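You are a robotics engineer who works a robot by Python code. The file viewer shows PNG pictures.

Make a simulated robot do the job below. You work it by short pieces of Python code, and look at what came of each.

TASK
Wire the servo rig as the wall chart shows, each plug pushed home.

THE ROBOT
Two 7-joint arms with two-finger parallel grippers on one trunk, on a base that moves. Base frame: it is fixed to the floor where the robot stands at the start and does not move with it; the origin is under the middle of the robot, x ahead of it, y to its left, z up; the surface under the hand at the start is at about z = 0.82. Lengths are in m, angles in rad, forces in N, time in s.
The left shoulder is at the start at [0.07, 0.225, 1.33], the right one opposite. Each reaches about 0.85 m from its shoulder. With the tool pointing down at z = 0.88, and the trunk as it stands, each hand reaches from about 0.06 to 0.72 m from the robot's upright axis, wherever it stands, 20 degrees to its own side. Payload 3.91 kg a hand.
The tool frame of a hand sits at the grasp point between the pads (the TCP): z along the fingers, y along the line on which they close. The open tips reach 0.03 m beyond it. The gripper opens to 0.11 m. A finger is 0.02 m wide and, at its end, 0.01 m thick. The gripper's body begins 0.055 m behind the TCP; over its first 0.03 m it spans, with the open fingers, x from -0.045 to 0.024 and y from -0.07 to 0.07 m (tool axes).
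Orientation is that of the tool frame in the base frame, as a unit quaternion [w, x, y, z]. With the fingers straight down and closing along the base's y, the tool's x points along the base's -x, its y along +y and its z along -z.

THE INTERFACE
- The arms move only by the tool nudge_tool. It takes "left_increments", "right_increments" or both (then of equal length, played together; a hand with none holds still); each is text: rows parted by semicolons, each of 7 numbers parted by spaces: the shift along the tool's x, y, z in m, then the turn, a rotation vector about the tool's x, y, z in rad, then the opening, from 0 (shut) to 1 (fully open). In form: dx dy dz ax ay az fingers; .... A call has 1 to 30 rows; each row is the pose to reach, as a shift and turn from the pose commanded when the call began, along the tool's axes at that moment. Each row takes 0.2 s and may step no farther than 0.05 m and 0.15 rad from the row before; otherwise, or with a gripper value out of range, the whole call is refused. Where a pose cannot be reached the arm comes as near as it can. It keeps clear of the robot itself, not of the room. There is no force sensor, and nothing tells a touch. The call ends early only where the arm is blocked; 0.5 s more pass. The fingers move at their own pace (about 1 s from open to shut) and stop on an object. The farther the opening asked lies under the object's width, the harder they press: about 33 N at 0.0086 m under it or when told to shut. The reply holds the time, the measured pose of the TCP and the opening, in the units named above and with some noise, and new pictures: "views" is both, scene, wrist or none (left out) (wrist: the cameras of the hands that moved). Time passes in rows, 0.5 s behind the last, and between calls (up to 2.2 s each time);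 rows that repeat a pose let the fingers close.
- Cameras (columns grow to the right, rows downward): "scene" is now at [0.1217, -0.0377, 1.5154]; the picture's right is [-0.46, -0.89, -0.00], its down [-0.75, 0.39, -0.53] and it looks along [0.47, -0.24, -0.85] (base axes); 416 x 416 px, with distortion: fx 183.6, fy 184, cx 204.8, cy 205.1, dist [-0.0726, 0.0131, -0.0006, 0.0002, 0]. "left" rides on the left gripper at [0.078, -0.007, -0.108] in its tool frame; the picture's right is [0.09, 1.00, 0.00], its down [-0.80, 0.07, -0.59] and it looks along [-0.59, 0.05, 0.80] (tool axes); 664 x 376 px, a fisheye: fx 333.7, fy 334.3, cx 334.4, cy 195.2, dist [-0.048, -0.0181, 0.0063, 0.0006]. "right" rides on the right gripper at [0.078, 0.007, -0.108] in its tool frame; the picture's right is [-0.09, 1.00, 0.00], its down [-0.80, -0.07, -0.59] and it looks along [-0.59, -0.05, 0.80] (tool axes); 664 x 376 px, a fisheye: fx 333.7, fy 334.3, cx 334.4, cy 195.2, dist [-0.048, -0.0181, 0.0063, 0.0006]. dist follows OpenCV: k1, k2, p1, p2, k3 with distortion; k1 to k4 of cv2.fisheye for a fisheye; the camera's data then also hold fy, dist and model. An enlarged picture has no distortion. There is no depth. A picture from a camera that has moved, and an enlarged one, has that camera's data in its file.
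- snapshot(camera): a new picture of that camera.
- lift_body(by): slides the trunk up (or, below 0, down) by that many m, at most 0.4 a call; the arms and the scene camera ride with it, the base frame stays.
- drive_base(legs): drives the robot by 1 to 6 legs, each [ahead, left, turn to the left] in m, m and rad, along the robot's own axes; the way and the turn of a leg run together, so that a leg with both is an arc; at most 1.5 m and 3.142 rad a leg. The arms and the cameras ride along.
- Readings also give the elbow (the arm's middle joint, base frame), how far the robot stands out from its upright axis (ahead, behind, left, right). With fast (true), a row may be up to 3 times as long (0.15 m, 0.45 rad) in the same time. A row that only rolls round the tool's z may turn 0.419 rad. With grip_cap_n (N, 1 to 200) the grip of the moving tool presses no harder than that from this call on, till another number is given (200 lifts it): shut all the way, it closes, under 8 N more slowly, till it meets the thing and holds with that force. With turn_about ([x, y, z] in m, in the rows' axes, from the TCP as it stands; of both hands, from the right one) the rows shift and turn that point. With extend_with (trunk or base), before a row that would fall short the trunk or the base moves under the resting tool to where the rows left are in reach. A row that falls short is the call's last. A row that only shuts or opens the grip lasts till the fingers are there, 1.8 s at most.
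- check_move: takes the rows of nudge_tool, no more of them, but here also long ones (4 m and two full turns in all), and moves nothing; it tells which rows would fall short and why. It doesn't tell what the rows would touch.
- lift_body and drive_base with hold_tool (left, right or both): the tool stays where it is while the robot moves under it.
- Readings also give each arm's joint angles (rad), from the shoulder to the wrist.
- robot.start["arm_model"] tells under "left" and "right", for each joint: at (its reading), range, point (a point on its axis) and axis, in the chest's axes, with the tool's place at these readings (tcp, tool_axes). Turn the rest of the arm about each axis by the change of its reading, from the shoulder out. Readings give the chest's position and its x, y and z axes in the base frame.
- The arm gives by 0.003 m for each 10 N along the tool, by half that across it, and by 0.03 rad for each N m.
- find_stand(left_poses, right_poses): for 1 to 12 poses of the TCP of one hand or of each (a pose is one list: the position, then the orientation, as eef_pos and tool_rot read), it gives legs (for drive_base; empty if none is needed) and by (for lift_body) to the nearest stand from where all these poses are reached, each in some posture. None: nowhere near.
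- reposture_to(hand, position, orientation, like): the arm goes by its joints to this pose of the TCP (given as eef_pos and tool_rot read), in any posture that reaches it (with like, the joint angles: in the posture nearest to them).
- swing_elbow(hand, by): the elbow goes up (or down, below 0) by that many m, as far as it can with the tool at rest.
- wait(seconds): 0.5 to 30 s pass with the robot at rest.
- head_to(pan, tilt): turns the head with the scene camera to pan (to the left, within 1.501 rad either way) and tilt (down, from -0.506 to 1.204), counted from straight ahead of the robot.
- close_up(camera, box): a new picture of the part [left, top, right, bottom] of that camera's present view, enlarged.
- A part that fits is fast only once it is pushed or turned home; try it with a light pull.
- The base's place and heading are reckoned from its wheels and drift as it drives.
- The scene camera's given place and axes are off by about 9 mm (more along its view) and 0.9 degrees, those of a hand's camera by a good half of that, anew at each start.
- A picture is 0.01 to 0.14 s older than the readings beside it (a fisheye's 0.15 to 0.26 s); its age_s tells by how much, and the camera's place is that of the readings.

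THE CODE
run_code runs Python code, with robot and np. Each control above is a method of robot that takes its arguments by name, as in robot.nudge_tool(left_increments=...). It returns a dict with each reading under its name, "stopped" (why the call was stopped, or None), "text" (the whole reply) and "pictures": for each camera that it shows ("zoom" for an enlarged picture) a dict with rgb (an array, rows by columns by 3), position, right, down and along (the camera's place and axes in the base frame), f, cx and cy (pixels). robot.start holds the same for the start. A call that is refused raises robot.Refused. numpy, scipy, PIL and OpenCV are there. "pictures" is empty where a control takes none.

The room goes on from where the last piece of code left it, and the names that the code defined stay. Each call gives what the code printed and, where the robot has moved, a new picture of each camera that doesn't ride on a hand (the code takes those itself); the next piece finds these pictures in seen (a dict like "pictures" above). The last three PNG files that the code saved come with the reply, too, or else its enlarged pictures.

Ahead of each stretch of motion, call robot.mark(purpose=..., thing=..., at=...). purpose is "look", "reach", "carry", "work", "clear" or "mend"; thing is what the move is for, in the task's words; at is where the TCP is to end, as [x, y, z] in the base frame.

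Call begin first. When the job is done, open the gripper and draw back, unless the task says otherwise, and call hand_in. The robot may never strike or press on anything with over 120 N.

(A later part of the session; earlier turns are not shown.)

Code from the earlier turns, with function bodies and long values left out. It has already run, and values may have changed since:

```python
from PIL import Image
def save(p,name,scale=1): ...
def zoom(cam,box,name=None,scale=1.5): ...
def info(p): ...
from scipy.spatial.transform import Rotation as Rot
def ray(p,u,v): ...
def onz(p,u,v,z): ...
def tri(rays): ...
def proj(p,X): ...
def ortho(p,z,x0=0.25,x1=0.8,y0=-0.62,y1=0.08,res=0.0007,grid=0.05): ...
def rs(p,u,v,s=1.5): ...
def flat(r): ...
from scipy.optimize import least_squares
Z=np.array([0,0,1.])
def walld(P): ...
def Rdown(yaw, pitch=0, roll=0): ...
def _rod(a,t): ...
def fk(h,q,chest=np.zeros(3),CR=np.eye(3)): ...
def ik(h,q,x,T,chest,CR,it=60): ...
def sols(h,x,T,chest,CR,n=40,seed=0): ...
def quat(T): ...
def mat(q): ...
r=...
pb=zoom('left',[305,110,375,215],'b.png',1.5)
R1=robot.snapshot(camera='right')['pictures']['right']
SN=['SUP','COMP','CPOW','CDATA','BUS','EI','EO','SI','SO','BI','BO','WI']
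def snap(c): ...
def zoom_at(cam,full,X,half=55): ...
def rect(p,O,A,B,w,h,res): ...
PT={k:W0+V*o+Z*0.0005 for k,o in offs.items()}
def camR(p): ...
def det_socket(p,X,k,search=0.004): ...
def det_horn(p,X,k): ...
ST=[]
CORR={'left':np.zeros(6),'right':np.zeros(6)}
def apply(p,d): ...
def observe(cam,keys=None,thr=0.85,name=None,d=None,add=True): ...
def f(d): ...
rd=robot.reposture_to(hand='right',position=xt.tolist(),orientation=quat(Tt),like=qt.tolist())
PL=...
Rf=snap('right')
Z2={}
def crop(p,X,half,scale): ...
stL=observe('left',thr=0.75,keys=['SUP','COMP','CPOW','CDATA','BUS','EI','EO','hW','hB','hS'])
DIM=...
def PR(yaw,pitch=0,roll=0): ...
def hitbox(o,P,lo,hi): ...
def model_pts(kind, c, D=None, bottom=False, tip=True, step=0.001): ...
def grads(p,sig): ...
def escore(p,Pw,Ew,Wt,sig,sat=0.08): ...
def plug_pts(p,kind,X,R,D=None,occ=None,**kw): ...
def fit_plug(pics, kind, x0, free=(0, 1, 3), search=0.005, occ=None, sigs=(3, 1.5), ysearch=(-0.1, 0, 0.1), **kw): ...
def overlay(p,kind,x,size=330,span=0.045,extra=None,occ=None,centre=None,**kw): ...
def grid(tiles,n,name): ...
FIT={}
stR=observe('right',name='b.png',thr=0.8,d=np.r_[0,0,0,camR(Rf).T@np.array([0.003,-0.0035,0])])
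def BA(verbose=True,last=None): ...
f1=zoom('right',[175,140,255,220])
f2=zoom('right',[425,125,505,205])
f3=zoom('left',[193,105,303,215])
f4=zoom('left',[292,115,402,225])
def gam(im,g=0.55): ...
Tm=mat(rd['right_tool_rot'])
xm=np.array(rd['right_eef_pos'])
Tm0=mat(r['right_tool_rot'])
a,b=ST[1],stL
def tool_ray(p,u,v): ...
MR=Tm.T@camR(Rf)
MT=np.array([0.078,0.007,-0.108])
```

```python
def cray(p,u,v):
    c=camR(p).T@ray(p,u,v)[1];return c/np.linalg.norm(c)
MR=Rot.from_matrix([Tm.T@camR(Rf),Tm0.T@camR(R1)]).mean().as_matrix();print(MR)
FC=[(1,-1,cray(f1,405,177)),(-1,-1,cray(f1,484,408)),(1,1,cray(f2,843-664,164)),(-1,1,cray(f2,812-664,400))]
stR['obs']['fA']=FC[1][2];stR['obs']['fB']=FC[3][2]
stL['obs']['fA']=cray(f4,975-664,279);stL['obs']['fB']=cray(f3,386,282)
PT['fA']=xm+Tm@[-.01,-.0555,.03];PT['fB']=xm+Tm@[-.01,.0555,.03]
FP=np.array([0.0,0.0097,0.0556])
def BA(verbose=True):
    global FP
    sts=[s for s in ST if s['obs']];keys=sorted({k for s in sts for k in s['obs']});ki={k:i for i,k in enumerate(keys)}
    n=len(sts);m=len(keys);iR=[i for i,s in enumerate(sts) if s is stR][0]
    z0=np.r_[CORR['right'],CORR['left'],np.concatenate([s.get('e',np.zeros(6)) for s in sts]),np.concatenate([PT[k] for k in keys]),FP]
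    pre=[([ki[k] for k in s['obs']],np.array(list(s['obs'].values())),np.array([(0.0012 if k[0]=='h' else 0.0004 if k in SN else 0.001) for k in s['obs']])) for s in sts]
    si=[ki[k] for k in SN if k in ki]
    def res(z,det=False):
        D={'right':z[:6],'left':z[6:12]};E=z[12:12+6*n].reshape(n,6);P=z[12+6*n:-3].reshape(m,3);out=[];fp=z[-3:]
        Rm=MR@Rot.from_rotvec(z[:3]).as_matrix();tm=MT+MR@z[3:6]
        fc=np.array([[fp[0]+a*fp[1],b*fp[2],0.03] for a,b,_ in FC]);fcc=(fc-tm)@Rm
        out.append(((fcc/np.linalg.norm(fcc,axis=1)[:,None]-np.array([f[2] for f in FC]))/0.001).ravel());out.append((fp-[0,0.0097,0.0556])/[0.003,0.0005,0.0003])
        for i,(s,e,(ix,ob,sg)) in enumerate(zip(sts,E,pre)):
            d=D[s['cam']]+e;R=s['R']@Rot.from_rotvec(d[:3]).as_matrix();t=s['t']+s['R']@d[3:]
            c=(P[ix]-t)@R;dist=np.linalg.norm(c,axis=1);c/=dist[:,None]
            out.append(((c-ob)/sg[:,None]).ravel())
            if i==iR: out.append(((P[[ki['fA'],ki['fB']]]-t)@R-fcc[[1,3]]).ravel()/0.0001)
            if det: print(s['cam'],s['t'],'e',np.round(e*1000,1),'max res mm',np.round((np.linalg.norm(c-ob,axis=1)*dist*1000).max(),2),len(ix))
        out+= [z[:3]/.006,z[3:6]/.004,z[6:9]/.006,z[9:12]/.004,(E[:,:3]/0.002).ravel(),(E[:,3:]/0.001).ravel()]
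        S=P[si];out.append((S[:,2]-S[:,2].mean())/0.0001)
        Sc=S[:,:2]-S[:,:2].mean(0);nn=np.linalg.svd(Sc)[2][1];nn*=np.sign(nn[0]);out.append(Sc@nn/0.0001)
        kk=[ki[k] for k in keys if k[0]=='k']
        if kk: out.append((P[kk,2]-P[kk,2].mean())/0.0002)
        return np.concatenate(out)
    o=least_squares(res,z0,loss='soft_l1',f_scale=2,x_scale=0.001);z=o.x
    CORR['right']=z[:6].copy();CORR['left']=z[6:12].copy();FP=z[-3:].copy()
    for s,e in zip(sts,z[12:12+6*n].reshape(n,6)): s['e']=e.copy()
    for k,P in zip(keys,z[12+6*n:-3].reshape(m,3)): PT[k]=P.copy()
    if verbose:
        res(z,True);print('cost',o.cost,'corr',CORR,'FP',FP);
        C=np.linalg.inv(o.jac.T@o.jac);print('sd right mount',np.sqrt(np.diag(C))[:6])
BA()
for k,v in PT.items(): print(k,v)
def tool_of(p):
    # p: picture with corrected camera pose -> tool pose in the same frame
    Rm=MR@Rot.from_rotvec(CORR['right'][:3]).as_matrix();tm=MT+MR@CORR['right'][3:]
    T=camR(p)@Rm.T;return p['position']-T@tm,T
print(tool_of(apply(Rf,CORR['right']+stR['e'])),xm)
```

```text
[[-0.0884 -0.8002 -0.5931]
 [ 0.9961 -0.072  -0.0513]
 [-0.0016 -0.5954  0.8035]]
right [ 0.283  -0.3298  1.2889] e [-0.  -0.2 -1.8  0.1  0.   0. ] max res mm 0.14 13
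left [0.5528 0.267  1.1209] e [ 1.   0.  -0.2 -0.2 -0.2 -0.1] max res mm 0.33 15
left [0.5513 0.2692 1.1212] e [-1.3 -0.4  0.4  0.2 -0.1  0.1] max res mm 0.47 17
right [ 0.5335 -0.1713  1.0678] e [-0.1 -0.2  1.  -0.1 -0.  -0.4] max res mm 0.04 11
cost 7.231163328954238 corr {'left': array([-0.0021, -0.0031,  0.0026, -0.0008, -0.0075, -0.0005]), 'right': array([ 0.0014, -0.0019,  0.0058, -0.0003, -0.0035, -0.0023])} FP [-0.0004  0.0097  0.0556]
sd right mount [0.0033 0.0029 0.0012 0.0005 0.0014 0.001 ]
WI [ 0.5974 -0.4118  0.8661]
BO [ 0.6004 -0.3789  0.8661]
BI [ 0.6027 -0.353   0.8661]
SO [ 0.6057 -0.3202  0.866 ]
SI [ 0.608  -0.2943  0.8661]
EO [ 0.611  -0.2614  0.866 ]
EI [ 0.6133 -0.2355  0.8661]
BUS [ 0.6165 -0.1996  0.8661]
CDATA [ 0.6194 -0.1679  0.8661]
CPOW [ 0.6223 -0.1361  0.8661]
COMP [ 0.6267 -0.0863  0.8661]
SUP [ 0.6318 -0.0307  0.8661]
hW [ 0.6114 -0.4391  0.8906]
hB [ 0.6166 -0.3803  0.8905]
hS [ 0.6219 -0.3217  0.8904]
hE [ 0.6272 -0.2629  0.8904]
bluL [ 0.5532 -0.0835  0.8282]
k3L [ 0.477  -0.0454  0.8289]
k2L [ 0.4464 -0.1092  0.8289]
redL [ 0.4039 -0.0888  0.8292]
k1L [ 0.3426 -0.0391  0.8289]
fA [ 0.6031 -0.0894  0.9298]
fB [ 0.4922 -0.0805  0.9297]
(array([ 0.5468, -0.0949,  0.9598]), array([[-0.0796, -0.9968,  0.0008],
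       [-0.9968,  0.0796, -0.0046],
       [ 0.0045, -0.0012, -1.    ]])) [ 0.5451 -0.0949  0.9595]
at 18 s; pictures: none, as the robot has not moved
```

```python
dR=CORR['right']+stR['e'];dL=CORR['left']+stL['e']
def fit_dims(names,kind):
    pics={k:[apply(Z2[k][0],dR),apply(Z2[k][1],dL)] for k in names};D=dict(DIM[kind]);X={}
    for k in names:
        yaw=FIT[k,0][0][3];X[k]=np.r_[PT[k]+PR(yaw)@[0.011,0,-D['H']/2],yaw,0,0]
    keys=['L','W','H','TL','TW','TH']
    for it in range(3):
        for k in names: X[k],s=fit_plug(pics[k],kind,X[k],free=(0,1,2,3),search=0,D=D,sigs=(2.,1.2))
        def tot(D,zoff):
            t=0;w=0
            for k in names:
                x=X[k].copy();x[2]+=zoff;R=PR(*x[3:])
                for p in pics[k]:
                    m=plug_pts(p,kind,x[:3],R,D,step=0.0007);t+=escore(p,m[0]@R.T+x[:3],m[1]@R.T,m[2],1.2);w+=m[2].sum()
            return t/w
        for q in keys:
            c=[(tot({**D,q:D[q]+d},-d/2 if q=='H' else 0),d) for d in np.arange(-0.0015,0.00151,0.0001)]
            d=max(c)[1];D[q]+=d
            if q=='H':
                for k in names: X[k][2]-=d/2
            if kind=='r' and q=='TW': D['TH']=D['TW']
    print(kind,{q:round(v*1000,1) for q,v in D.items()},[(X[k],round(X[k][2]-D['H']/2,4)) for k in names])
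    return D,X,[overlay(p,kind,X[k],size=340,span=0.038,D=D,bottom=True) for k in names[:1] for p in pics[k]]
Dk,Xk,t1=fit_dims(['k2L','k3L','k1L'],'k');Db,Xb,t2=fit_dims(['bluL'],'b');Dr,Xr,t3=fit_dims(['redL'],'r')
grid([t1[0],t2[0],t3[0],t1[1],t2[1],t3[1]],3,'a.png')
```

```text
k {'L': np.float64(21.8), 'W': np.float64(12.9), 'H': np.float64(8.9), 'TL': np.float64(7.0), 'TW': np.float64(8.0), 'TH': np.float64(4.4), 'r': 0.7} [(array([ 0.4473, -0.0983,  0.8245,  1.4901,  0.    ,  0.    ]), np.float64(0.8201)), (array([ 0.4776, -0.0345,  0.8245,  1.5105,  0.    ,  0.    ]), np.float64(0.8201)), (array([ 0.3432, -0.0281,  0.8243,  1.507 ,  0.    ,  0.    ]), np.float64(0.8199))]
b {'L': np.float64(22.1), 'W': np.float64(13.0), 'H': np.float64(10.0), 'TL': np.float64(6.4), 'TW': np.float64(8.2), 'TH': np.float64(3.2), 'r': 0.7} [(array([ 0.5541, -0.0722,  0.8234,  1.4847,  0.    ,  0.    ]), np.float64(0.8184))]
r {'L': np.float64(21.9), 'W': np.float64(12.6), 'H': np.float64(8.4), 'TL': np.float64(9.3), 'TW': np.float64(5.6), 'TH': np.float64(7.1), 'r': 0.7} [(array([ 0.4052, -0.0778,  0.8248,  1.4404,  0.    ,  0.    ]), np.float64(0.8206))]
at 18 s; pictures: a.png
```

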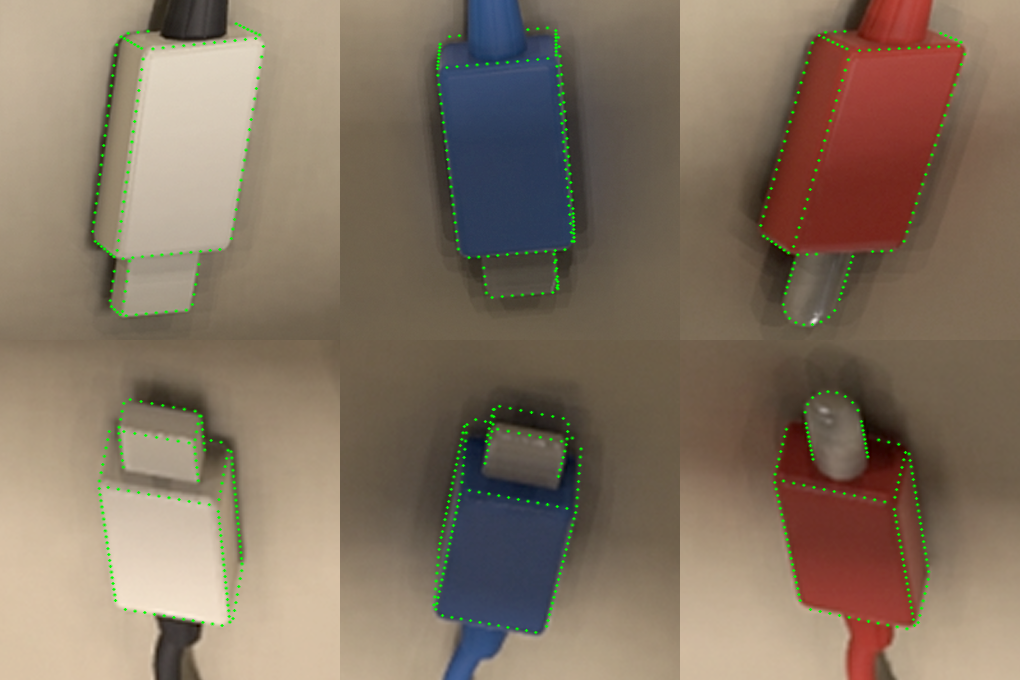

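```python
DIM['k'].update(L=.022,W=.013,H=.009,TL=.007,TW=.008,TH=.0044)
DIM['b'].update(L=.022,W=.013,H=.008,TL=.0066,TW=.0083,TH=.0028)
DIM['r'].update(L=.022,W=.013,H=.009,TL=.0095,TW=.0055,TH=.0055)
ZT=0.820
S_=np.array([PT[k] for k in SN]);V=(PT['SUP']-PT['WI']);V[2]=0;V/=np.linalg.norm(V);U=np.cross(V,Z);TH=np.arctan2(U[1],U[0]);print('rig yaw',np.degrees(TH))
from scipy.interpolate import PchipInterpolator
class St: pass
E=St();E.x,E.T=tool_of(apply(Rf,dR));E.g=1.0;E.rd=rd;E.yaw=TH+np.pi/2
def ypr(T,near):
    y,p,r_=Rot.from_matrix(T@np.diag([-1,1,-1.])).as_euler('ZYX');y+=2*np.pi*round((near-y)/(2*np.pi));return np.array([y,p,r_])
def plan(way,g,vmax=0.2,wmax=0.65,nmin=3,gdelay=0):
    # way: list of (position, (yaw,pitch,roll)); a smooth path through them from the present pose
    K=np.array([np.r_[E.x,ypr(E.T,E.yaw)]]+[np.r_[w[0],w[1]] for w in way])
    d=np.maximum(np.linalg.norm(np.diff(K[:,:3],axis=0),axis=1)/vmax,np.linalg.norm(np.diff(K[:,3:],axis=0),axis=1)/wmax)+1e-4
    s=np.r_[0,np.cumsum(d)];F=PchipInterpolator(s,K,axis=0)
    n=max(nmin,int(np.ceil(s[-1]/0.2))+1)
    while True:
        w=np.ones(n)
        if n>=3: w[0]=0.55;w[-1]=0.35;w[-2]=0.75
        Q=F(np.cumsum(w)/w.sum()*s[-1]);Q[-1]=K[-1]
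        Ts=[E.T]+[Rdown(*q[3:]) for q in Q];Xs=np.vstack([E.x,Q[:,:3]])
        if max(np.linalg.norm(np.diff(Xs,axis=0),axis=1))<0.049 and max(Rot.from_matrix(a.T@b).magnitude() for a,b in zip(Ts,Ts[1:]))<0.147: break
        n+=1
    return Q,[E.g if i<gdelay else g for i in range(n)]
def rows_of(Q,G):
    return '; '.join(' '.join('%.5f'%v for v in np.r_[E.T.T@(q[:3]-E.x),Rot.from_matrix(E.T.T@Rdown(*q[3:])).as_rotvec(),g]) for q,g in zip(Q,G))
def play(Q,G,check=True,**kw):
    for i in range(0,len(Q),30):
        q,g=Q[i:i+30],G[i:i+30];rows=rows_of(q,g)
        if check:
            c=robot.check_move(right_increments=rows)
            if c.get('right hand would fall short'): print('NOT MOVED',c['text']);return False
        rd=robot.nudge_tool(right_increments=rows,**kw);E.rd=rd
        E.x=q[-1][:3].copy();E.T=Rdown(*q[-1][3:]);E.yaw=q[-1][3];E.g=g[-1]
        print('t',rd['time'],'aim',E.x,'read',rd['right_eef_pos'],'gap',rd['right_finger_gap'],'q',rd['right_joint angles'],'elbow',rd['right_elbow'],'stopped',rd['stopped'])
        if rd['stopped']: print(rd['text']);return False
    return True
def go(way,g=None,**kw):
    pk={k:kw.pop(k) for k in ['vmax','wmax','nmin','gdelay'] if k in kw}
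    return play(*plan(way,E.g if g is None else g,**pk),**kw)
def grip(g,**kw):
    rd=robot.nudge_tool(right_increments='0 0 0 0 0 0 %.4f'%g,**kw);E.g=g;E.rd=rd;print('gap',rd['right_finger_gap'],rd['stopped'])
def grasp_pose(x,back=0.013,clear=0.0012):
    P=x[:3]-PR(x[3])@[back,0,0];P[2]=ZT+clear+0.03;return P,(x[3],0,0)
xb,s=fit_plug([apply(Z2['bluL'][0],dR),apply(Z2['bluL'][1],dL)],'b',np.r_[Xb['bluL'][:2],0.824,1.485,0,0],free=(0,1,2,3),search=0);print(xb,s)
G,o=grasp_pose(xb);print(G)
c=robot.check_move(right_increments=rows_of(*plan([(G+[0,0,0.05],o),(G+[0,0,0.004],o)],0.22,vmax=0.08)));print(c)
```

```text
rig yaw -5.149802113597381
[ 0.554  -0.0728  0.8248  1.4867  0.      0.    ] 0.5526901858077643
[ 0.5529 -0.0858  0.8512]
{'stopped': None, 'text': 'every row is in reach', 'every row is in reach': '', 'pictures': {}}
at 18 s; pictures: scene
```

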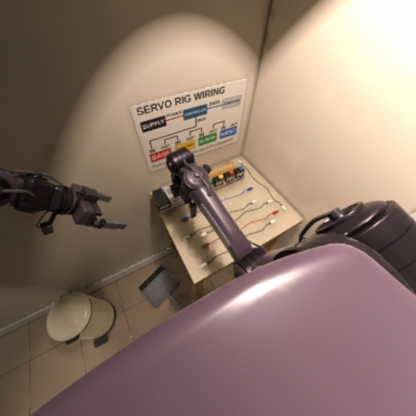

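```python
def pnp(st,sig=(0.002,0.001)):
    ks=list(st['obs']);d0=CORR[st['cam']]
    if not ks: st['e']=np.zeros(6);return d0.copy()
    P=np.array([PT[k] for k in ks]);ob=np.array([st['obs'][k] for k in ks]);sg=np.array([(0.0012 if k[0]=='h' else 0.0004 if k in SN else 0.001) for k in ks])
    def f(e):
        d=d0+e;c=(P-st['t']-st['R']@d[3:])@(st['R']@Rot.from_rotvec(d[:3]).as_matrix());c/=np.linalg.norm(c,axis=1)[:,None]
        return np.r_[((c-ob)/sg[:,None]).ravel(),e[:3]/sig[0],e[3:]/sig[1]]
    o=least_squares(f,np.zeros(6),loss='soft_l1',x_scale=0.001);st['e']=o.x
    st['res']=dict(zip(ks,np.round(np.linalg.norm(o.fun[:-6].reshape(-1,3),axis=1)*sg*np.linalg.norm(P-st['t'],axis=1)*1000,2).tolist()))
    return d0+o.x
USED=set()
def locate(cam,skip=(),name=None,add=True,quiet=False):
    keys=[k for k in SN+['hW','hB','hS','hE'] if k not in USED and k not in skip]
    st=observe(cam,keys,thr=0.88 if cam=='left' else 0.9,name=name,add=False) 
    d=pnp(st)
    if len(st['obs'])<len(keys) and st['obs']:
        st=observe(cam,keys,thr=0.86 if cam=='left' else 0.88,name=name,add=False,d=d);d=pnp(st)
    if add and st['obs']: ST.append(st)
    if not quiet: print(cam,'e',np.round(st['e']*1000,1),st.get('res'))
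    return st['full'],d
def finger_pts(x,T,gap):
    P=[]
    for s in(-1,1):
        y=s*(gap/2+0.0006)
        P+=[[a,y,0.03] for a in np.linspace(-.0097,.0097,14)]+[[a,y,z] for a in(-.0097,.0097) for z in np.linspace(0.012,0.03,10)]+[[a,y+s*w,0.03] for a in(-.0097,.0097) for w in np.linspace(0,0.006,5)]
    return np.array(P)@T.T+x
robot.mark(purpose='reach',thing='left plug of the blue DATA lead',at=G.round(4).tolist())
go([(G+[0,0,0.05],o),(G+[0,0,0.004],o)],0.22,vmax=0.08)
Rf,dR=locate('right');Lf,dL=locate('left')
xv,Tv=tool_of(apply(Rf,dR));print('visual tool',xv,ypr(Tv,E.yaw))
pr=apply(zoom_at('right',apply(Rf,dR),xb[:3]-V*0.01),dR);pl=apply(zoom_at('left',apply(Lf,dL),xb[:3]-V*0.01),dL)
fp=finger_pts(xv,Tv,E.rd['right_finger_gap'])
grid([overlay(p,'b',xb,size=520,span=0.055,extra=fp) for p in (pr,pl)],2,'a.png')
```

```text
t 19.8 aim [ 0.5529 -0.0858  0.8552] read [0.5523, -0.0855, 0.855] gap 0.0241 q [0.195, -0.014, -0.03, 1.456, -0.051, -1.651, -1.4] elbow [0.1881, -0.1021, 1.0388] stopped None
right e [-1.6 -0.2  0.1  0.3  0.7 -1.9] {'COMP': 0.03, 'CPOW': 0.03, 'CDATA': 0.01}
left e [-0.6  0.   0.2  0.2  0.3 -0.1] {'SUP': 0.04, 'COMP': 0.05}
visual tool [ 0.553  -0.0862  0.8566] [ 1.4834 -0.0022  0.0042]
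at 20 s; pictures: scene, a.png
```

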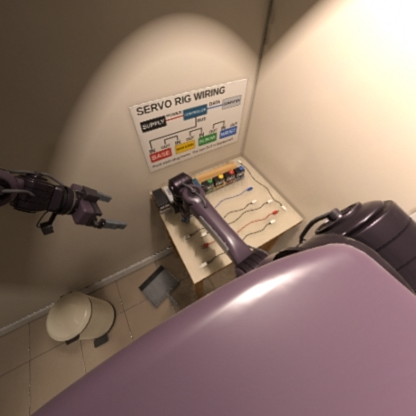

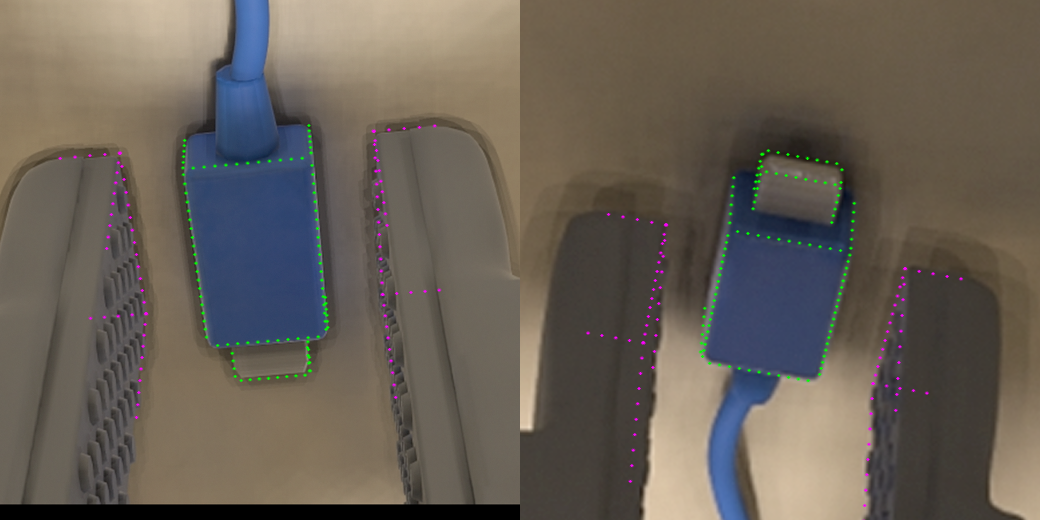

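```python
DIM['b']['H']=0.009
xb,s=fit_plug([pr,pl],'b',np.r_[xb[:2],0.8245,xb[3:]],free=(0,1,2,3),search=0);print(xb,s)
E.x,E.T=xv,Tv
G,o=grasp_pose(xb,clear=0.0013)
go([(G,o)],nmin=2)
grip(0)
def finger_occ(x,T,gap):
    def occ(p,P):
        c=T.T@(p['position']-x);Q=(P-x)@T;h=np.zeros(len(P),bool);y0=gap/2-0.0003
        for s in(-1,1):
            for (ya,yb,za,zb) in [(y0,y0+0.0105,0.002,0.0303),(y0,y0+0.015,-0.06,0.004)]:
                lo=np.array([-0.0103,min(s*ya,s*yb),za]);hi=np.array([0.0103,max(s*ya,s*yb),zb]);h|=hitbox(c,Q,lo,hi)
        return h
    return occ
Rf,dR=locate('right');Lf,dL=locate('left')
xv,Tv=tool_of(apply(Rf,dR));print('visual tool',xv,ypr(Tv,E.yaw))
pr=apply(zoom_at('right',apply(Rf,dR),xb[:3]-V*0.01),dR);pl=apply(zoom_at('left',apply(Lf,dL),xb[:3]-V*0.01),dL)
fp=finger_pts(xv,Tv,0.0125);occ=finger_occ(xv,Tv,0.013)
xg,s=fit_plug([pr,pl],'b',xb,free=(0,1,2,3,4),search=0);print(xg,s,'in hand',Tv.T@(xg[:3]-xv))
grid([overlay(p,'b',xg,size=520,span=0.045,extra=fp) for p in (pr,pl)],2,'a.png')
```

```text
[ 0.554  -0.073   0.8247  1.483   0.      0.    ] 0.5622348788979282
t 20.5 aim [ 0.5529 -0.086   0.8513] read [0.5527, -0.0861, 0.8499] gap 0.0241 q [0.192, -0.009, -0.038, 1.443, -0.049, -1.63, -1.395] elbow [0.1869, -0.1036, 1.0377] stopped None
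gap 0.0118 None
right e [ 0.5  0.8 -1.   0.8 -0.1 -0.8] {'COMP': 0.02, 'CPOW': 0.02, 'CDATA': 0.01}
left e [-0.9 -0.8  0.4  0.1  0.4 -0.3] {'SUP': 0.07, 'COMP': 0.06, 'CPOW': 0.25, 'hS': 0.43}
visual tool [ 0.552 -0.086  0.851] [ 1.4819 -0.0011 -0.0018]
[ 0.5534 -0.0729  0.8248  1.5017 -0.0048  0.    ] 0.48467171147857785 in hand [-0.0132 -0.0001  0.0262]
at 21 s; pictures: scene, a.png
```

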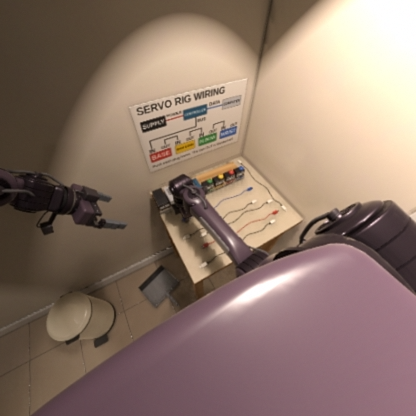

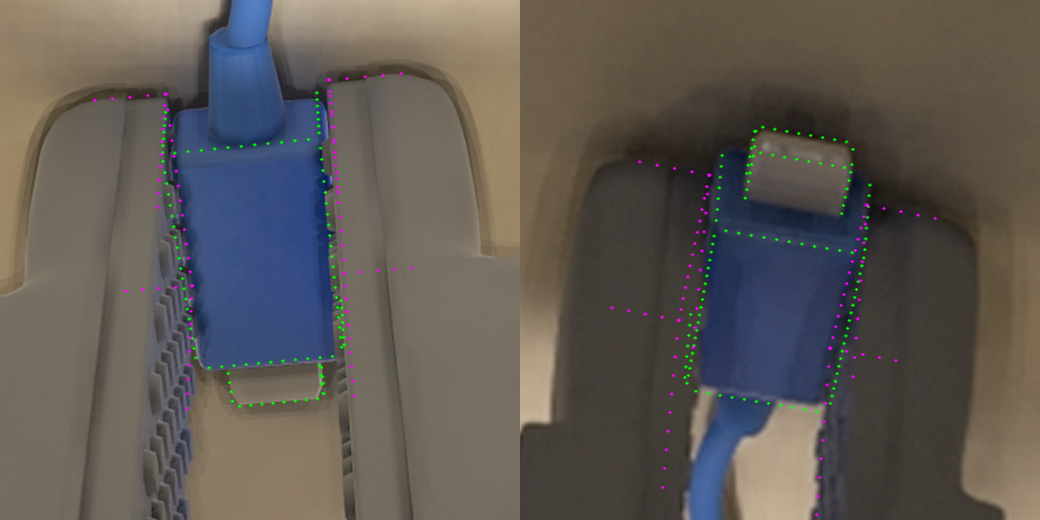

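```python
q=apply(pb,CORR['left']+ST[1]['e'])
for n,(u,v) in dict(comp=(672,278),sup=(806,68),ctrl=(500,580)).items():
    o_,d_=rs(q,u,v);print(n,'top z',(o_+d_*((PT['COMP']-o_)@U)/(d_@U))[2])
E.x,E.T=xv,Tv;E.ih=np.array([-0.0132,0,0.0262]);E.kind='b';E.pitch=0.0
def at_socket(k,gap,dv=0,dz=0):
    # TCP pose with the plug body's front face `gap` before the socket face
    o=(TH,-E.pitch,0);return PT[k]-U*gap+V*dv+Z*dz-Rdown(*o)@E.ih,o
P,o=at_socket('COMP',0.0066+0.005);print(P)
robot.mark(purpose='carry',thing='blue DATA plug to COMPUTER DATA',at=P.round(4).tolist())
go([(G+[0,0,0.022],(E.yaw-0.1,0,0)),(P-U*0.022+Z*0.002,(TH+0.12,0,0)),(P,o)],vmax=0.1)
Rf,dR=locate('right',name='b.png');Lf,dL=locate('left')
xv,Tv=tool_of(apply(Rf,dR));print('visual tool',xv,ypr(Tv,E.yaw))
C=PT['COMP']-U*0.012
pr=apply(zoom_at('right',apply(Rf,dR),C),dR);pl=apply(zoom_at('left',apply(Lf,dL),C),dL)
xg=np.r_[xv+Tv@E.ih,ypr(Tv,E.yaw)];occ=finger_occ(xv,Tv,0.013)
grid([overlay(p,'b',xg,size=520,span=0.05,occ=occ,centre=C,extra=PT['COMP'][None]) for p in (pr,pl)],2,'a.png')
save(Lf,'c.png',1.5)
```

```text
comp top z 0.8863304298481064
sup top z 0.8890372135149988
ctrl top z 0.8881614144662378
[ 0.602  -0.0841  0.8923]
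t 25.7 aim [ 0.602  -0.0841  0.8923] read [0.6001, -0.0831, 0.8915] gap 0.0118 q [0.529, -0.023, -0.291, 1.1, 1.285, -1.7, -0.93] elbow [0.2798, -0.0922, 1.0814] stopped None
right e [-0.4 -1.3 -2.9  1.   0.3 -0.3] {'SUP': 0.03, 'COMP': 0.05, 'CPOW': 0.07, 'CDATA': 0.05, 'BUS': 0.06, 'EI': 0.03, 'EO': 0.03, 'SI': 0.06, 'SO': 0.03, 'BI': 0.02, 'BO': 0.02, 'WI': 0.06}
left e [-0.3  0.7  0.4  0.7  0.2 -0.1] {'SUP': 0.05, 'COMP': 0.05}
visual tool [ 0.6009 -0.0822  0.8916] [-0.0878 -0.0019 -0.0029]
at 26 s; pictures: scene, b.png, a.png, c.png
```

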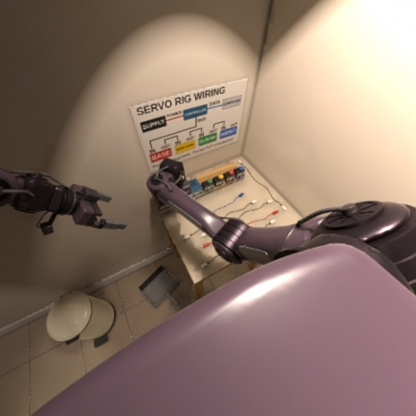

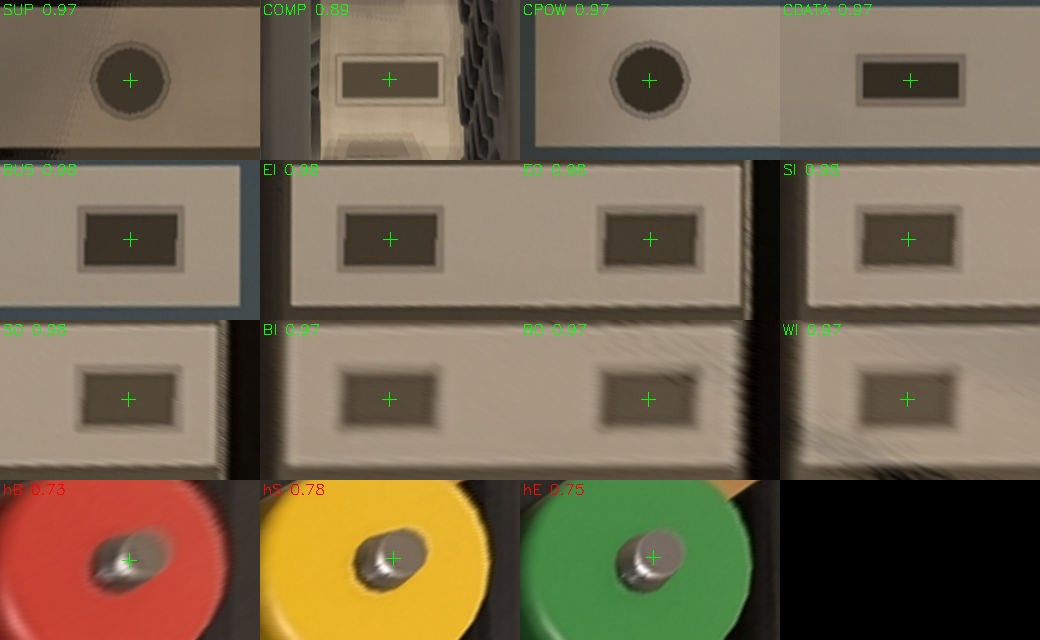

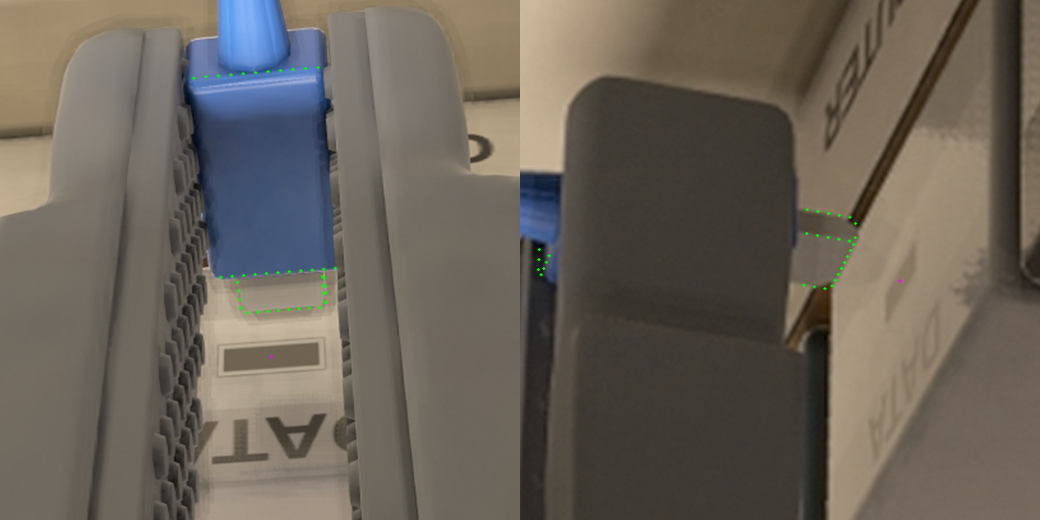

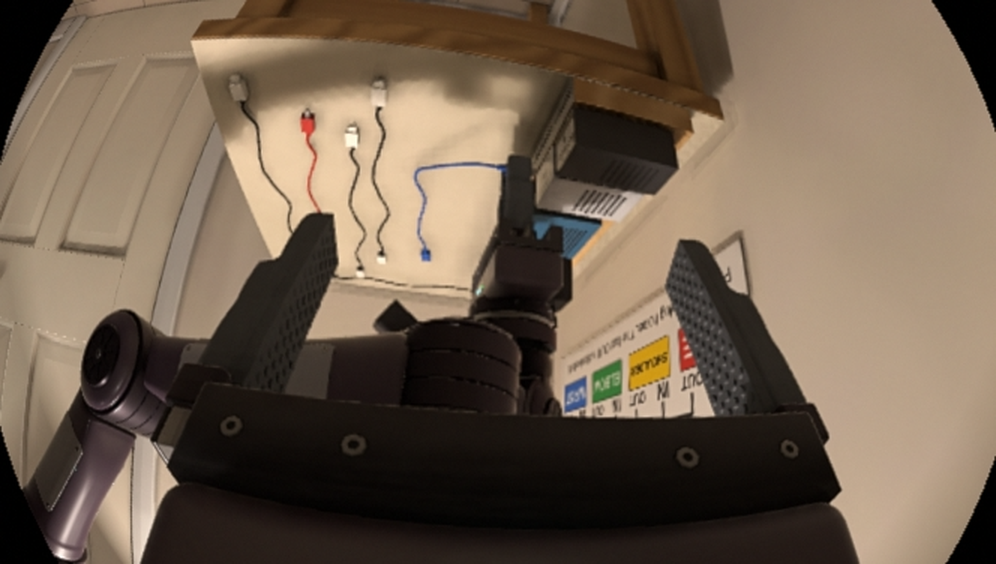

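```python
def held_occ(x,T,gap=0.013):
    fo=finger_occ(x,T,gap)
    def occ(p,P):
        Q=(P-x)@T
        return fo(p,P)|((abs(Q[:,1])>0.0054)&(Q[:,0]>-0.0108))
    return occ
def measure(k,name='a.png',fit=True,free=(0,1,2,4),skip=(),showloc=False,add=False):
    global Rf,dR,Lf,dL,xv,Tv,xg,pr,pl
    Rf,dR=locate('right',skip=skip,add=add,quiet=not showloc);Lf,dL=locate('left',skip=skip,add=add,quiet=not showloc)
    xv,Tv=tool_of(apply(Rf,dR));a=ypr(Tv,E.yaw)
    x0=np.r_[xv+Tv@E.ih,a+[0,E.pitch,0]];C=x0[:3]-U*0.003
    pr=apply(zoom_at('right',apply(Rf,dR),C),dR);pl=apply(zoom_at('left',apply(Lf,dL),C),dL)
    occ=held_occ(xv,Tv);s=0;xg=x0
    if fit: xg,s=fit_plug([pr,pl],E.kind,x0,free=free,search=0,occ=occ,sigs=(3,1.5),step=0.0005)
    D=DIM[E.kind];nose=xg[:3]+PR(*xg[3:])@[D['TL'],0,0];d=nose-PT[k];B=np.array([U,V,Z])
    print('tool-aim(UVZ mm)',np.round(B@(xv-E.x)*1000,2),'ypr-TH',np.round(a-[TH,0,0],4),'| in hand',np.round(Tv.T@(xg[:3]-xv)*1000,2),'pitch',round(xg[4]-a[1],3),'score',round(s,2),'| nose-socket',np.round(B@d*1000,2),'face gap',round(float(-(xg[:3]-PT[k])@U*1000),2))
    if name: grid([overlay(p,E.kind,xg,size=520,span=0.04,occ=occ,centre=C,extra=PT[k][None]) for p in (pr,pl)],2,name)
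    return B@d
BA()
print(np.round([[(PT[k]-PT['WI'])@a*1000 for a in (U,V,Z)] for k in SN],2).T,PT['WI'])
V=(PT['SUP']-PT['WI']);V[2]=0;V/=np.linalg.norm(V);U=np.cross(V,Z);TH=np.arctan2(U[1],U[0]);print('rig yaw',np.degrees(TH))
measure('COMP',showloc=True)
```

```text
right [ 0.283  -0.3298  1.2889] e [ 0.1  0.  -1.   0.2 -0.1  0. ] max res mm 0.1 13
left [0.5528 0.267  1.1209] e [ 1.5  0.2 -0.4 -0.5 -0.4  0. ] max res mm 0.34 15
left [0.5513 0.2692 1.1212] e [-0.9 -0.3  0.3 -0.  -0.3  0.3] max res mm 0.53 17
right [ 0.5335 -0.1713  1.0678] e [ 0.4 -0.1  1.5 -0.2 -0.2  0.2] max res mm 0.07 11
right [ 0.5401 -0.163   0.9625] e [-1.2 -0.7  0.6  0.1  0.3 -1.2] max res mm 0.02 3
left [0.5512 0.2692 1.1212] e [-0.3 -0.1  0.1  0.   0.1 -0. ] max res mm 0.02 2
right [ 0.5388 -0.1627  0.9583] e [ 0.8  0.5 -0.4  0.6 -0.5 -0.1] max res mm 0.01 3
left [0.5511 0.2694 1.1213] e [-0.5 -0.8  0.2 -0.1  0.2 -0.3] max res mm 0.34 4
right [ 0.5234 -0.0691  0.999 ] e [-0.3  0.2 -1.9  0.6  0.3  0.5] max res mm 0.03 12
left [0.551  0.2693 1.1213] e [ 0.   0.6  0.3  0.5  0.  -0.1] max res mm 0.03 2
cost 12.0425141142122 corr {'left': array([-0.0027, -0.0037,  0.0039, -0.0003, -0.0078, -0.0009]), 'right': array([ 0.0015, -0.0041,  0.0054,  0.0001, -0.0037, -0.0026])} FP [-0.0002  0.0097  0.0557]
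sd right mount [0.0021 0.0018 0.0012 0.0003 0.0008 0.0007]
[[  0.3    0.26   0.25   0.2    0.18   0.15   0.13   0.11   0.09   0.06   0.03   0.  ]
 [383.18 327.27 277.26 245.23 213.28 177.27 151.19 118.16  92.15  59.12  33.09   0.  ]
 [ -0.01   0.04  -0.04  -0.    -0.02  -0.02  -0.05  -0.03  -0.03  -0.02  -0.01   0.  ]] [ 0.5974 -0.4125  0.8654]
rig yaw -5.19400810146881
right e [-0.3  0.2 -1.9  0.6  0.3  0.5] {'SUP': 0.01, 'COMP': 0.03, 'CPOW': 0.01, 'CDATA': 0.03, 'BUS': 0.01, 'EI': 0.01, 'EO': 0.01, 'SI': 0.02, 'SO': 0.01, 'BI': 0.01, 'BO': 0.02, 'WI': 0.03}
left e [ 0.   0.5  0.3  0.5 -0.  -0.2] {'SUP': 0.04, 'COMP': 0.04}
tool-aim(UVZ mm) [-0.83  1.5  -1.4 ] ypr-TH [ 0.0029 -0.0019 -0.001 ] | in hand [-13.27   0.3   26.04] pitch -0.072 score 0.45 | nose-socket [-6.06  1.99 -0.06] face gap 12.64
at 26 s; pictures: a.png
```

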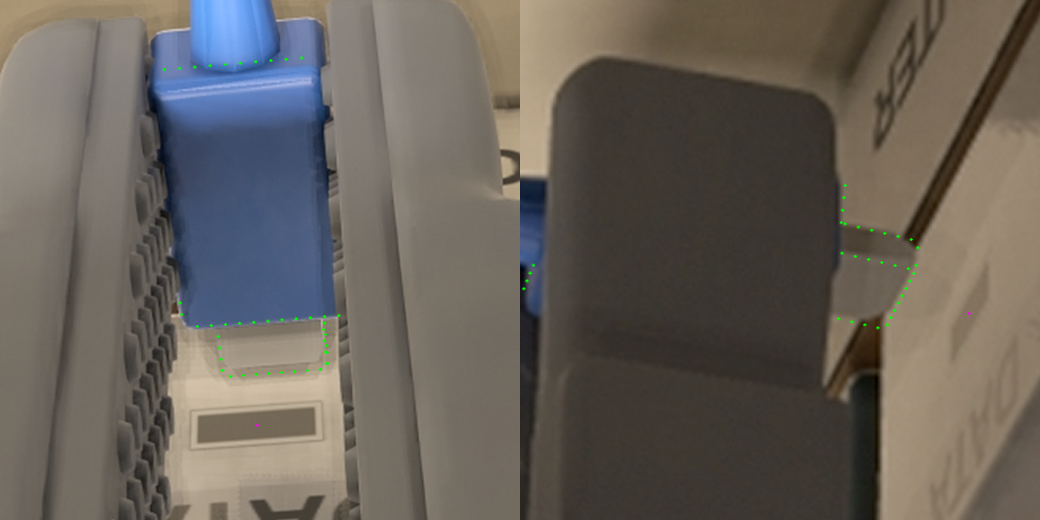

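```python
occ=held_occ(xv,Tv);a=ypr(Tv,E.yaw);x0=np.r_[xv+Tv@E.ih,a]
tl=[]
for free in [(0,1,2),(0,1,2,4)]:
    x,s=fit_plug([pr,pl],'b',x0,free=free,search=0,occ=occ,sigs=(2,1.2),step=0.0005,bottom=True)
    nose=x[:3]+PR(*x[3:])@[0.0066,0,0];print(np.round(Tv.T@(x[:3]-xv)*1000,2),x[4],s,np.array([U,V,Z])@(nose-PT['COMP'])*1000)
    tl+=[overlay(pr,'b',x,size=500,span=0.032,occ=occ,bottom=True),overlay(pl,'b',x,size=500,span=0.022,occ=occ,bottom=True,centre=nose,extra=PT['COMP'][None])]
grid(tl,2,'a.png')
```

```text
[-13.06   0.25  26.35] -0.0018757158171773813 0.43986969623963973 [-6.2461  1.9413 -0.8347]
[-13.12   0.15  26.32] 0.039267537642666765 0.4506716699892046 [-6.1943  1.8361 -1.0775]
at 26 s; pictures: a.png
```

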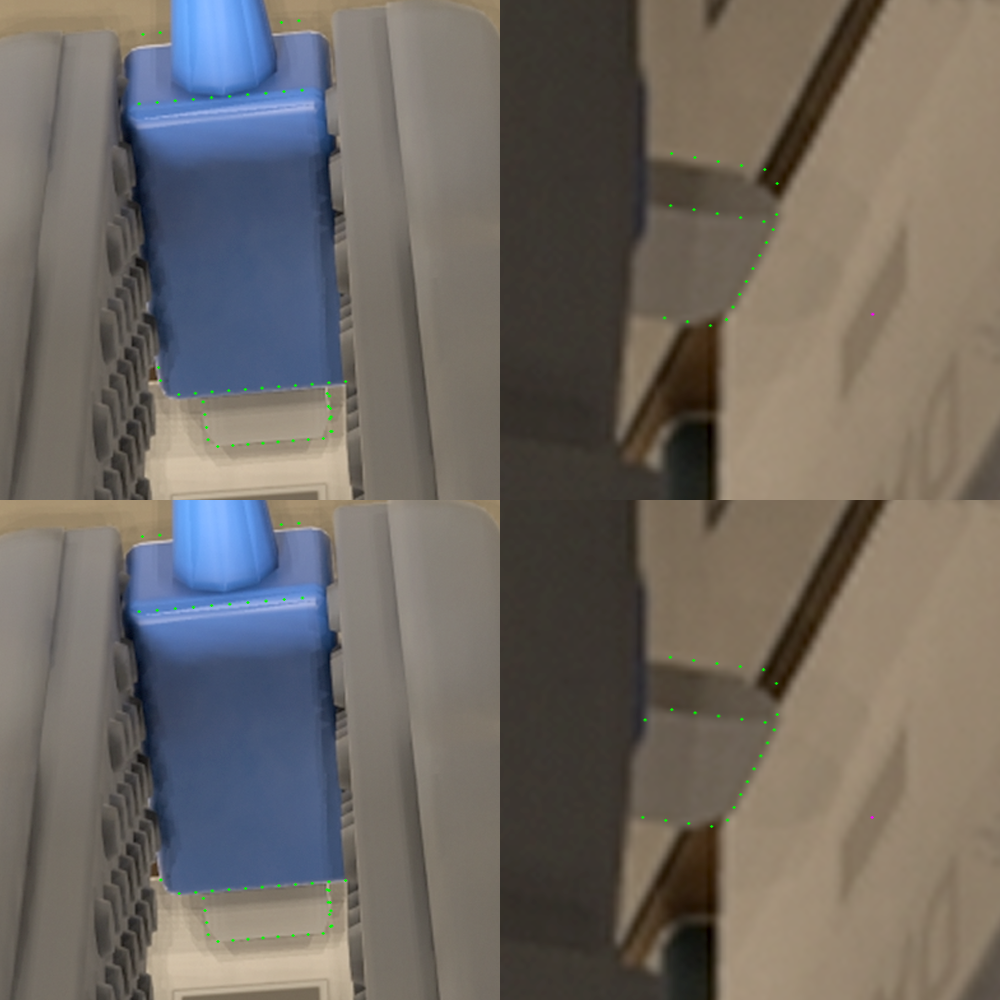

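```python
DIM['b'].update(H=0.008,TH=0.0026,r=0.0009)
E.ih=np.array([-0.0131,0.0002,0.0263]);E.x,E.T=xv,Tv
def measure(k,name='a.png',fit=False,free=(0,1,2),skip=(),showloc=False,add=False):
    global Rf,dR,Lf,dL,xv,Tv,xg,pr,pl
    Rf,dR=locate('right',skip=skip,add=add,quiet=not showloc);Lf,dL=locate('left',skip=skip,add=add,quiet=not showloc)
    xv,Tv=tool_of(apply(Rf,dR));a=ypr(Tv,E.yaw)
    x0=np.r_[xv+Tv@E.ih,a+[0,E.pitch,0]];C=x0[:3]-U*0.003
    pr=apply(zoom_at('right',apply(Rf,dR),C),dR);pl=apply(zoom_at('left',apply(Lf,dL),C),dL)
    occ=held_occ(xv,Tv);s=0;xg=x0
    if fit: xg,s=fit_plug([pr,pl],E.kind,x0,free=free,search=0,occ=occ,sigs=(2,1.2),step=0.0005,bottom=True)
    D=DIM[E.kind];nose=xg[:3]+PR(*xg[3:])@[D['TL'],0,0];d=nose-PT[k];B=np.array([U,V,Z])
    print('tool-aim(UVZ mm)',np.round(B@(xv-E.x)*1000,2),'ypr-TH',np.round(a-[TH,0,0],4),'| in hand',np.round(Tv.T@(xg[:3]-xv)*1000,2),'pitch',round(xg[4]-a[1],3),'score',round(s,2),'| nose-socket',np.round(B@d*1000,2),'face gap',round(float(-(xg[:3]-PT[k])@U*1000),2))
    if name: grid([overlay(pr,E.kind,xg,size=520,span=0.038,occ=occ,centre=C-U*0.003,extra=PT[k][None],bottom=True),overlay(pl,E.kind,xg,size=520,span=0.028,occ=occ,centre=C+U*0.008,extra=PT[k][None],bottom=True)],2,name)
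    return B@d
P,o=at_socket('COMP',0.0066+0.0015)
robot.mark(purpose='carry',thing='blue DATA plug to COMPUTER DATA',at=P.round(4).tolist())
go([(P,o)],nmin=2)
measure('COMP',skip=['COMP'],showloc=True)
```

```text
t 26.3 aim [ 0.6059 -0.0848  0.8917] read [0.6058, -0.0868, 0.8924] gap 0.0118 q [0.541, -0.028, -0.264, 1.082, 1.216, -1.695, -0.878] elbow [0.282, -0.0912, 1.081] stopped None
right e [ 0.2  2.5 -9.1  0.6 -0.4  0.9] {'SUP': 0.01, 'CPOW': 0.02, 'CDATA': 0.0, 'BUS': 0.03, 'EI': 0.03, 'EO': 0.03, 'SI': 0.02, 'SO': 0.02, 'BI': 0.01, 'BO': 0.01, 'WI': 0.03}
left e [-0.1  0.5  0.2  0.3  0.1 -0. ] {'SUP': 0.01}
tool-aim(UVZ mm) [-0.34  0.96 -0.32] ypr-TH [ 0.0048  0.0071 -0.0018] | in hand [-13.1   0.2  26.3] pitch 0.0 score 0 | nose-socket [-2.02  1.01 -0.46] face gap 8.62
at 26 s; pictures: scene, a.png
```

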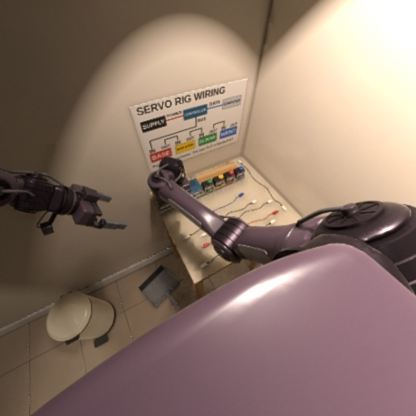

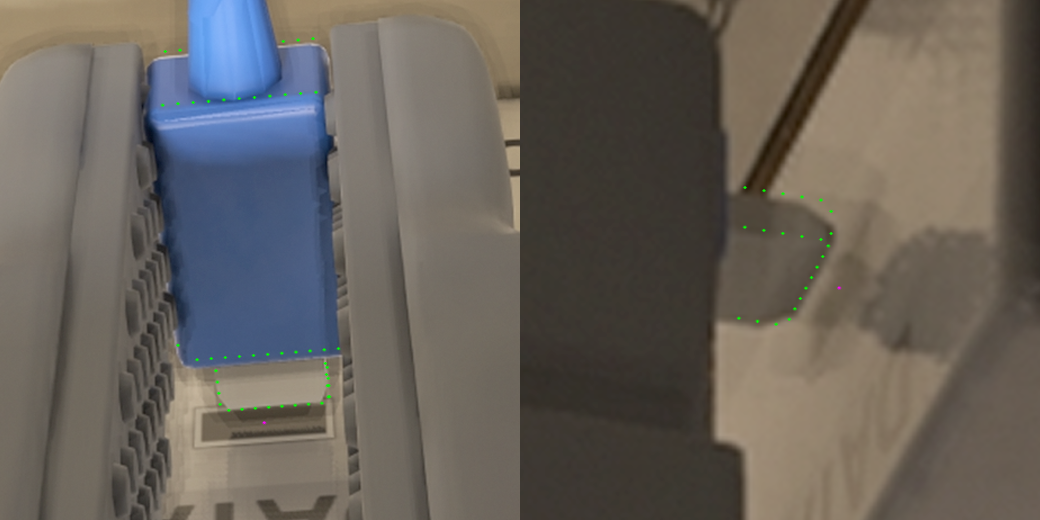

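```python
x=robot.snapshot(camera='right');print(x['text'],x['taken'],x['pictures']['right']['age_s'])
measure('COMP',skip=['COMP'],showloc=True,name=None)
x=robot.wait(seconds=0.5);print(x['time'],x['right_eef_pos'])
measure('COMP',skip=['COMP'],showloc=True)
```

```text
taken  0.193
right e [ 0.2  2.5 -9.1  0.6 -0.4  0.9] {'SUP': 0.01, 'CPOW': 0.02, 'CDATA': 0.0, 'BUS': 0.03, 'EI': 0.02, 'EO': 0.03, 'SI': 0.02, 'SO': 0.02, 'BI': 0.01, 'BO': 0.01, 'WI': 0.03}
left e [-0.1  0.5  0.2  0.3  0.1 -0. ] {'SUP': 0.01}
tool-aim(UVZ mm) [-0.34  0.96 -0.31] ypr-TH [ 0.0048  0.0071 -0.0017] | in hand [-13.1   0.2  26.3] pitch 0.0 score 0 | nose-socket [-2.03  1.01 -0.45] face gap 8.63
26.8 [0.6058, -0.0869, 0.8923]
right e [-0.2  1.4  2.  -0.6  0.7  1.2] {'SUP': 0.02, 'CPOW': 0.05, 'CDATA': 0.01, 'BUS': 0.02, 'EI': 0.02, 'EO': 0.01, 'SI': 0.01, 'SO': 0.01, 'BI': 0.01, 'BO': 0.01, 'WI': 0.03}
left e [-0.5 -0.2  0.  -0.1  0.3  0.1] {'SUP': 0.01}
tool-aim(UVZ mm) [ 0.67 -0.62 -0.02] ypr-TH [-0.0045  0.005   0.0032] | in hand [-13.1   0.2  26.3] pitch 0.0 score 0 | nose-socket [-0.96 -0.62 -0.12] face gap 7.56
at 27 s; pictures: scene, a.png
```

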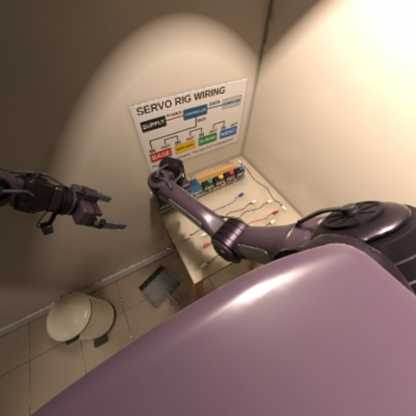

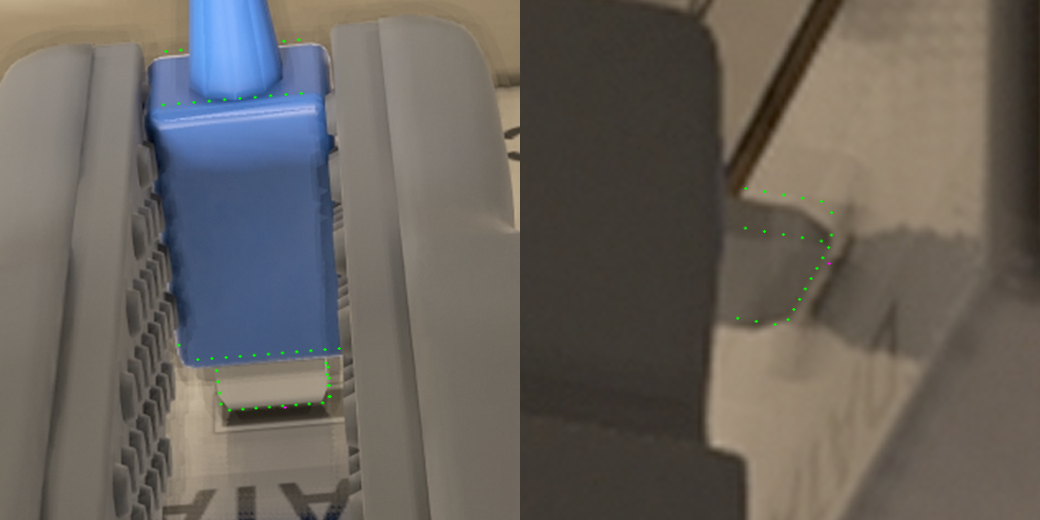

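```python
E.x,E.T=xv,Tv;E.ih=np.array([-0.0131,0.0002,0.0261])
def settle(): E.rd=robot.wait(seconds=0.5)
def push(k,gaps,dv=0,dz=0,**kw):
    Q=np.array([np.r_[at_socket(k,g,dv,dz)[0],at_socket(k,g)[1]] for g in gaps]);return play(Q,[E.g]*len(Q),**kw)
robot.mark(purpose='work',thing='push the blue plug home in COMPUTER DATA',at=at_socket('COMP',0)[0].round(4).tolist())
push('COMP',[0.0075,0.0065,0.0045,0.002,-0.0005]);settle()
measure('COMP',skip=['COMP'],showloc=True)
```

```text
t 28.1 aim [ 0.6145 -0.0856  0.8915] read [0.6098, -0.0854, 0.8919] gap 0.0118 q [0.562, -0.047, -0.241, 1.045, 1.19, -1.667, -0.874] elbow [0.2872, -0.0861, 1.089] stopped None
right e [ 0.   0.1  1.1 -0.3  0.   0.6] {'SUP': 0.01, 'CPOW': 0.03, 'CDATA': 0.01, 'BUS': 0.02, 'EI': 0.02, 'EO': 0.0, 'SI': 0.02, 'SO': 0.02, 'BI': 0.01, 'BO': 0.01}
left e [0. 0. 0. 0. 0. 0.] None
tool-aim(UVZ mm) [-3.62  0.49  0.13] ypr-TH [ 0.0027  0.0063 -0.0015] | in hand [-13.1   0.2  26.1] pitch 0.0 score 0 | nose-socket [3.32 0.5  0.01] face gap 3.28
at 29 s; pictures: scene, a.png
```

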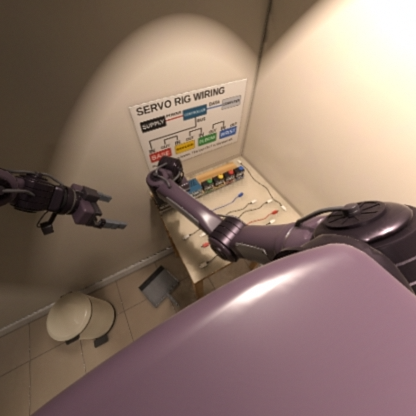

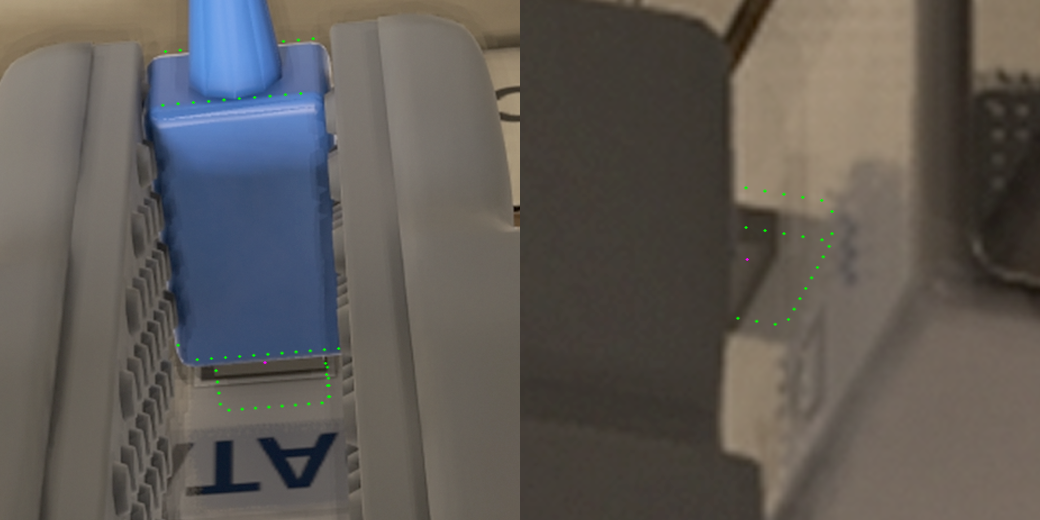

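```python
push('COMP',[-0.0012,-0.002],dv=-0.0003);settle()
measure('COMP',skip=['COMP'])
```

```text
t 29.2 aim [ 0.6159 -0.0861  0.8915] read [0.6125, -0.086, 0.8918] gap 0.0118 q [0.567, -0.051, -0.23, 1.038, 1.183, -1.66, -0.873] elbow [0.288, -0.0871, 1.0874] stopped None
tool-aim(UVZ mm) [-2.1   0.64  0.18] ypr-TH [ 0.0035  0.0058 -0.0006] | in hand [-13.1   0.2  26.1] pitch 0.0 score 0 | nose-socket [6.35 0.39 0.07] face gap 0.25
at 30 s; pictures: scene, a.png
```

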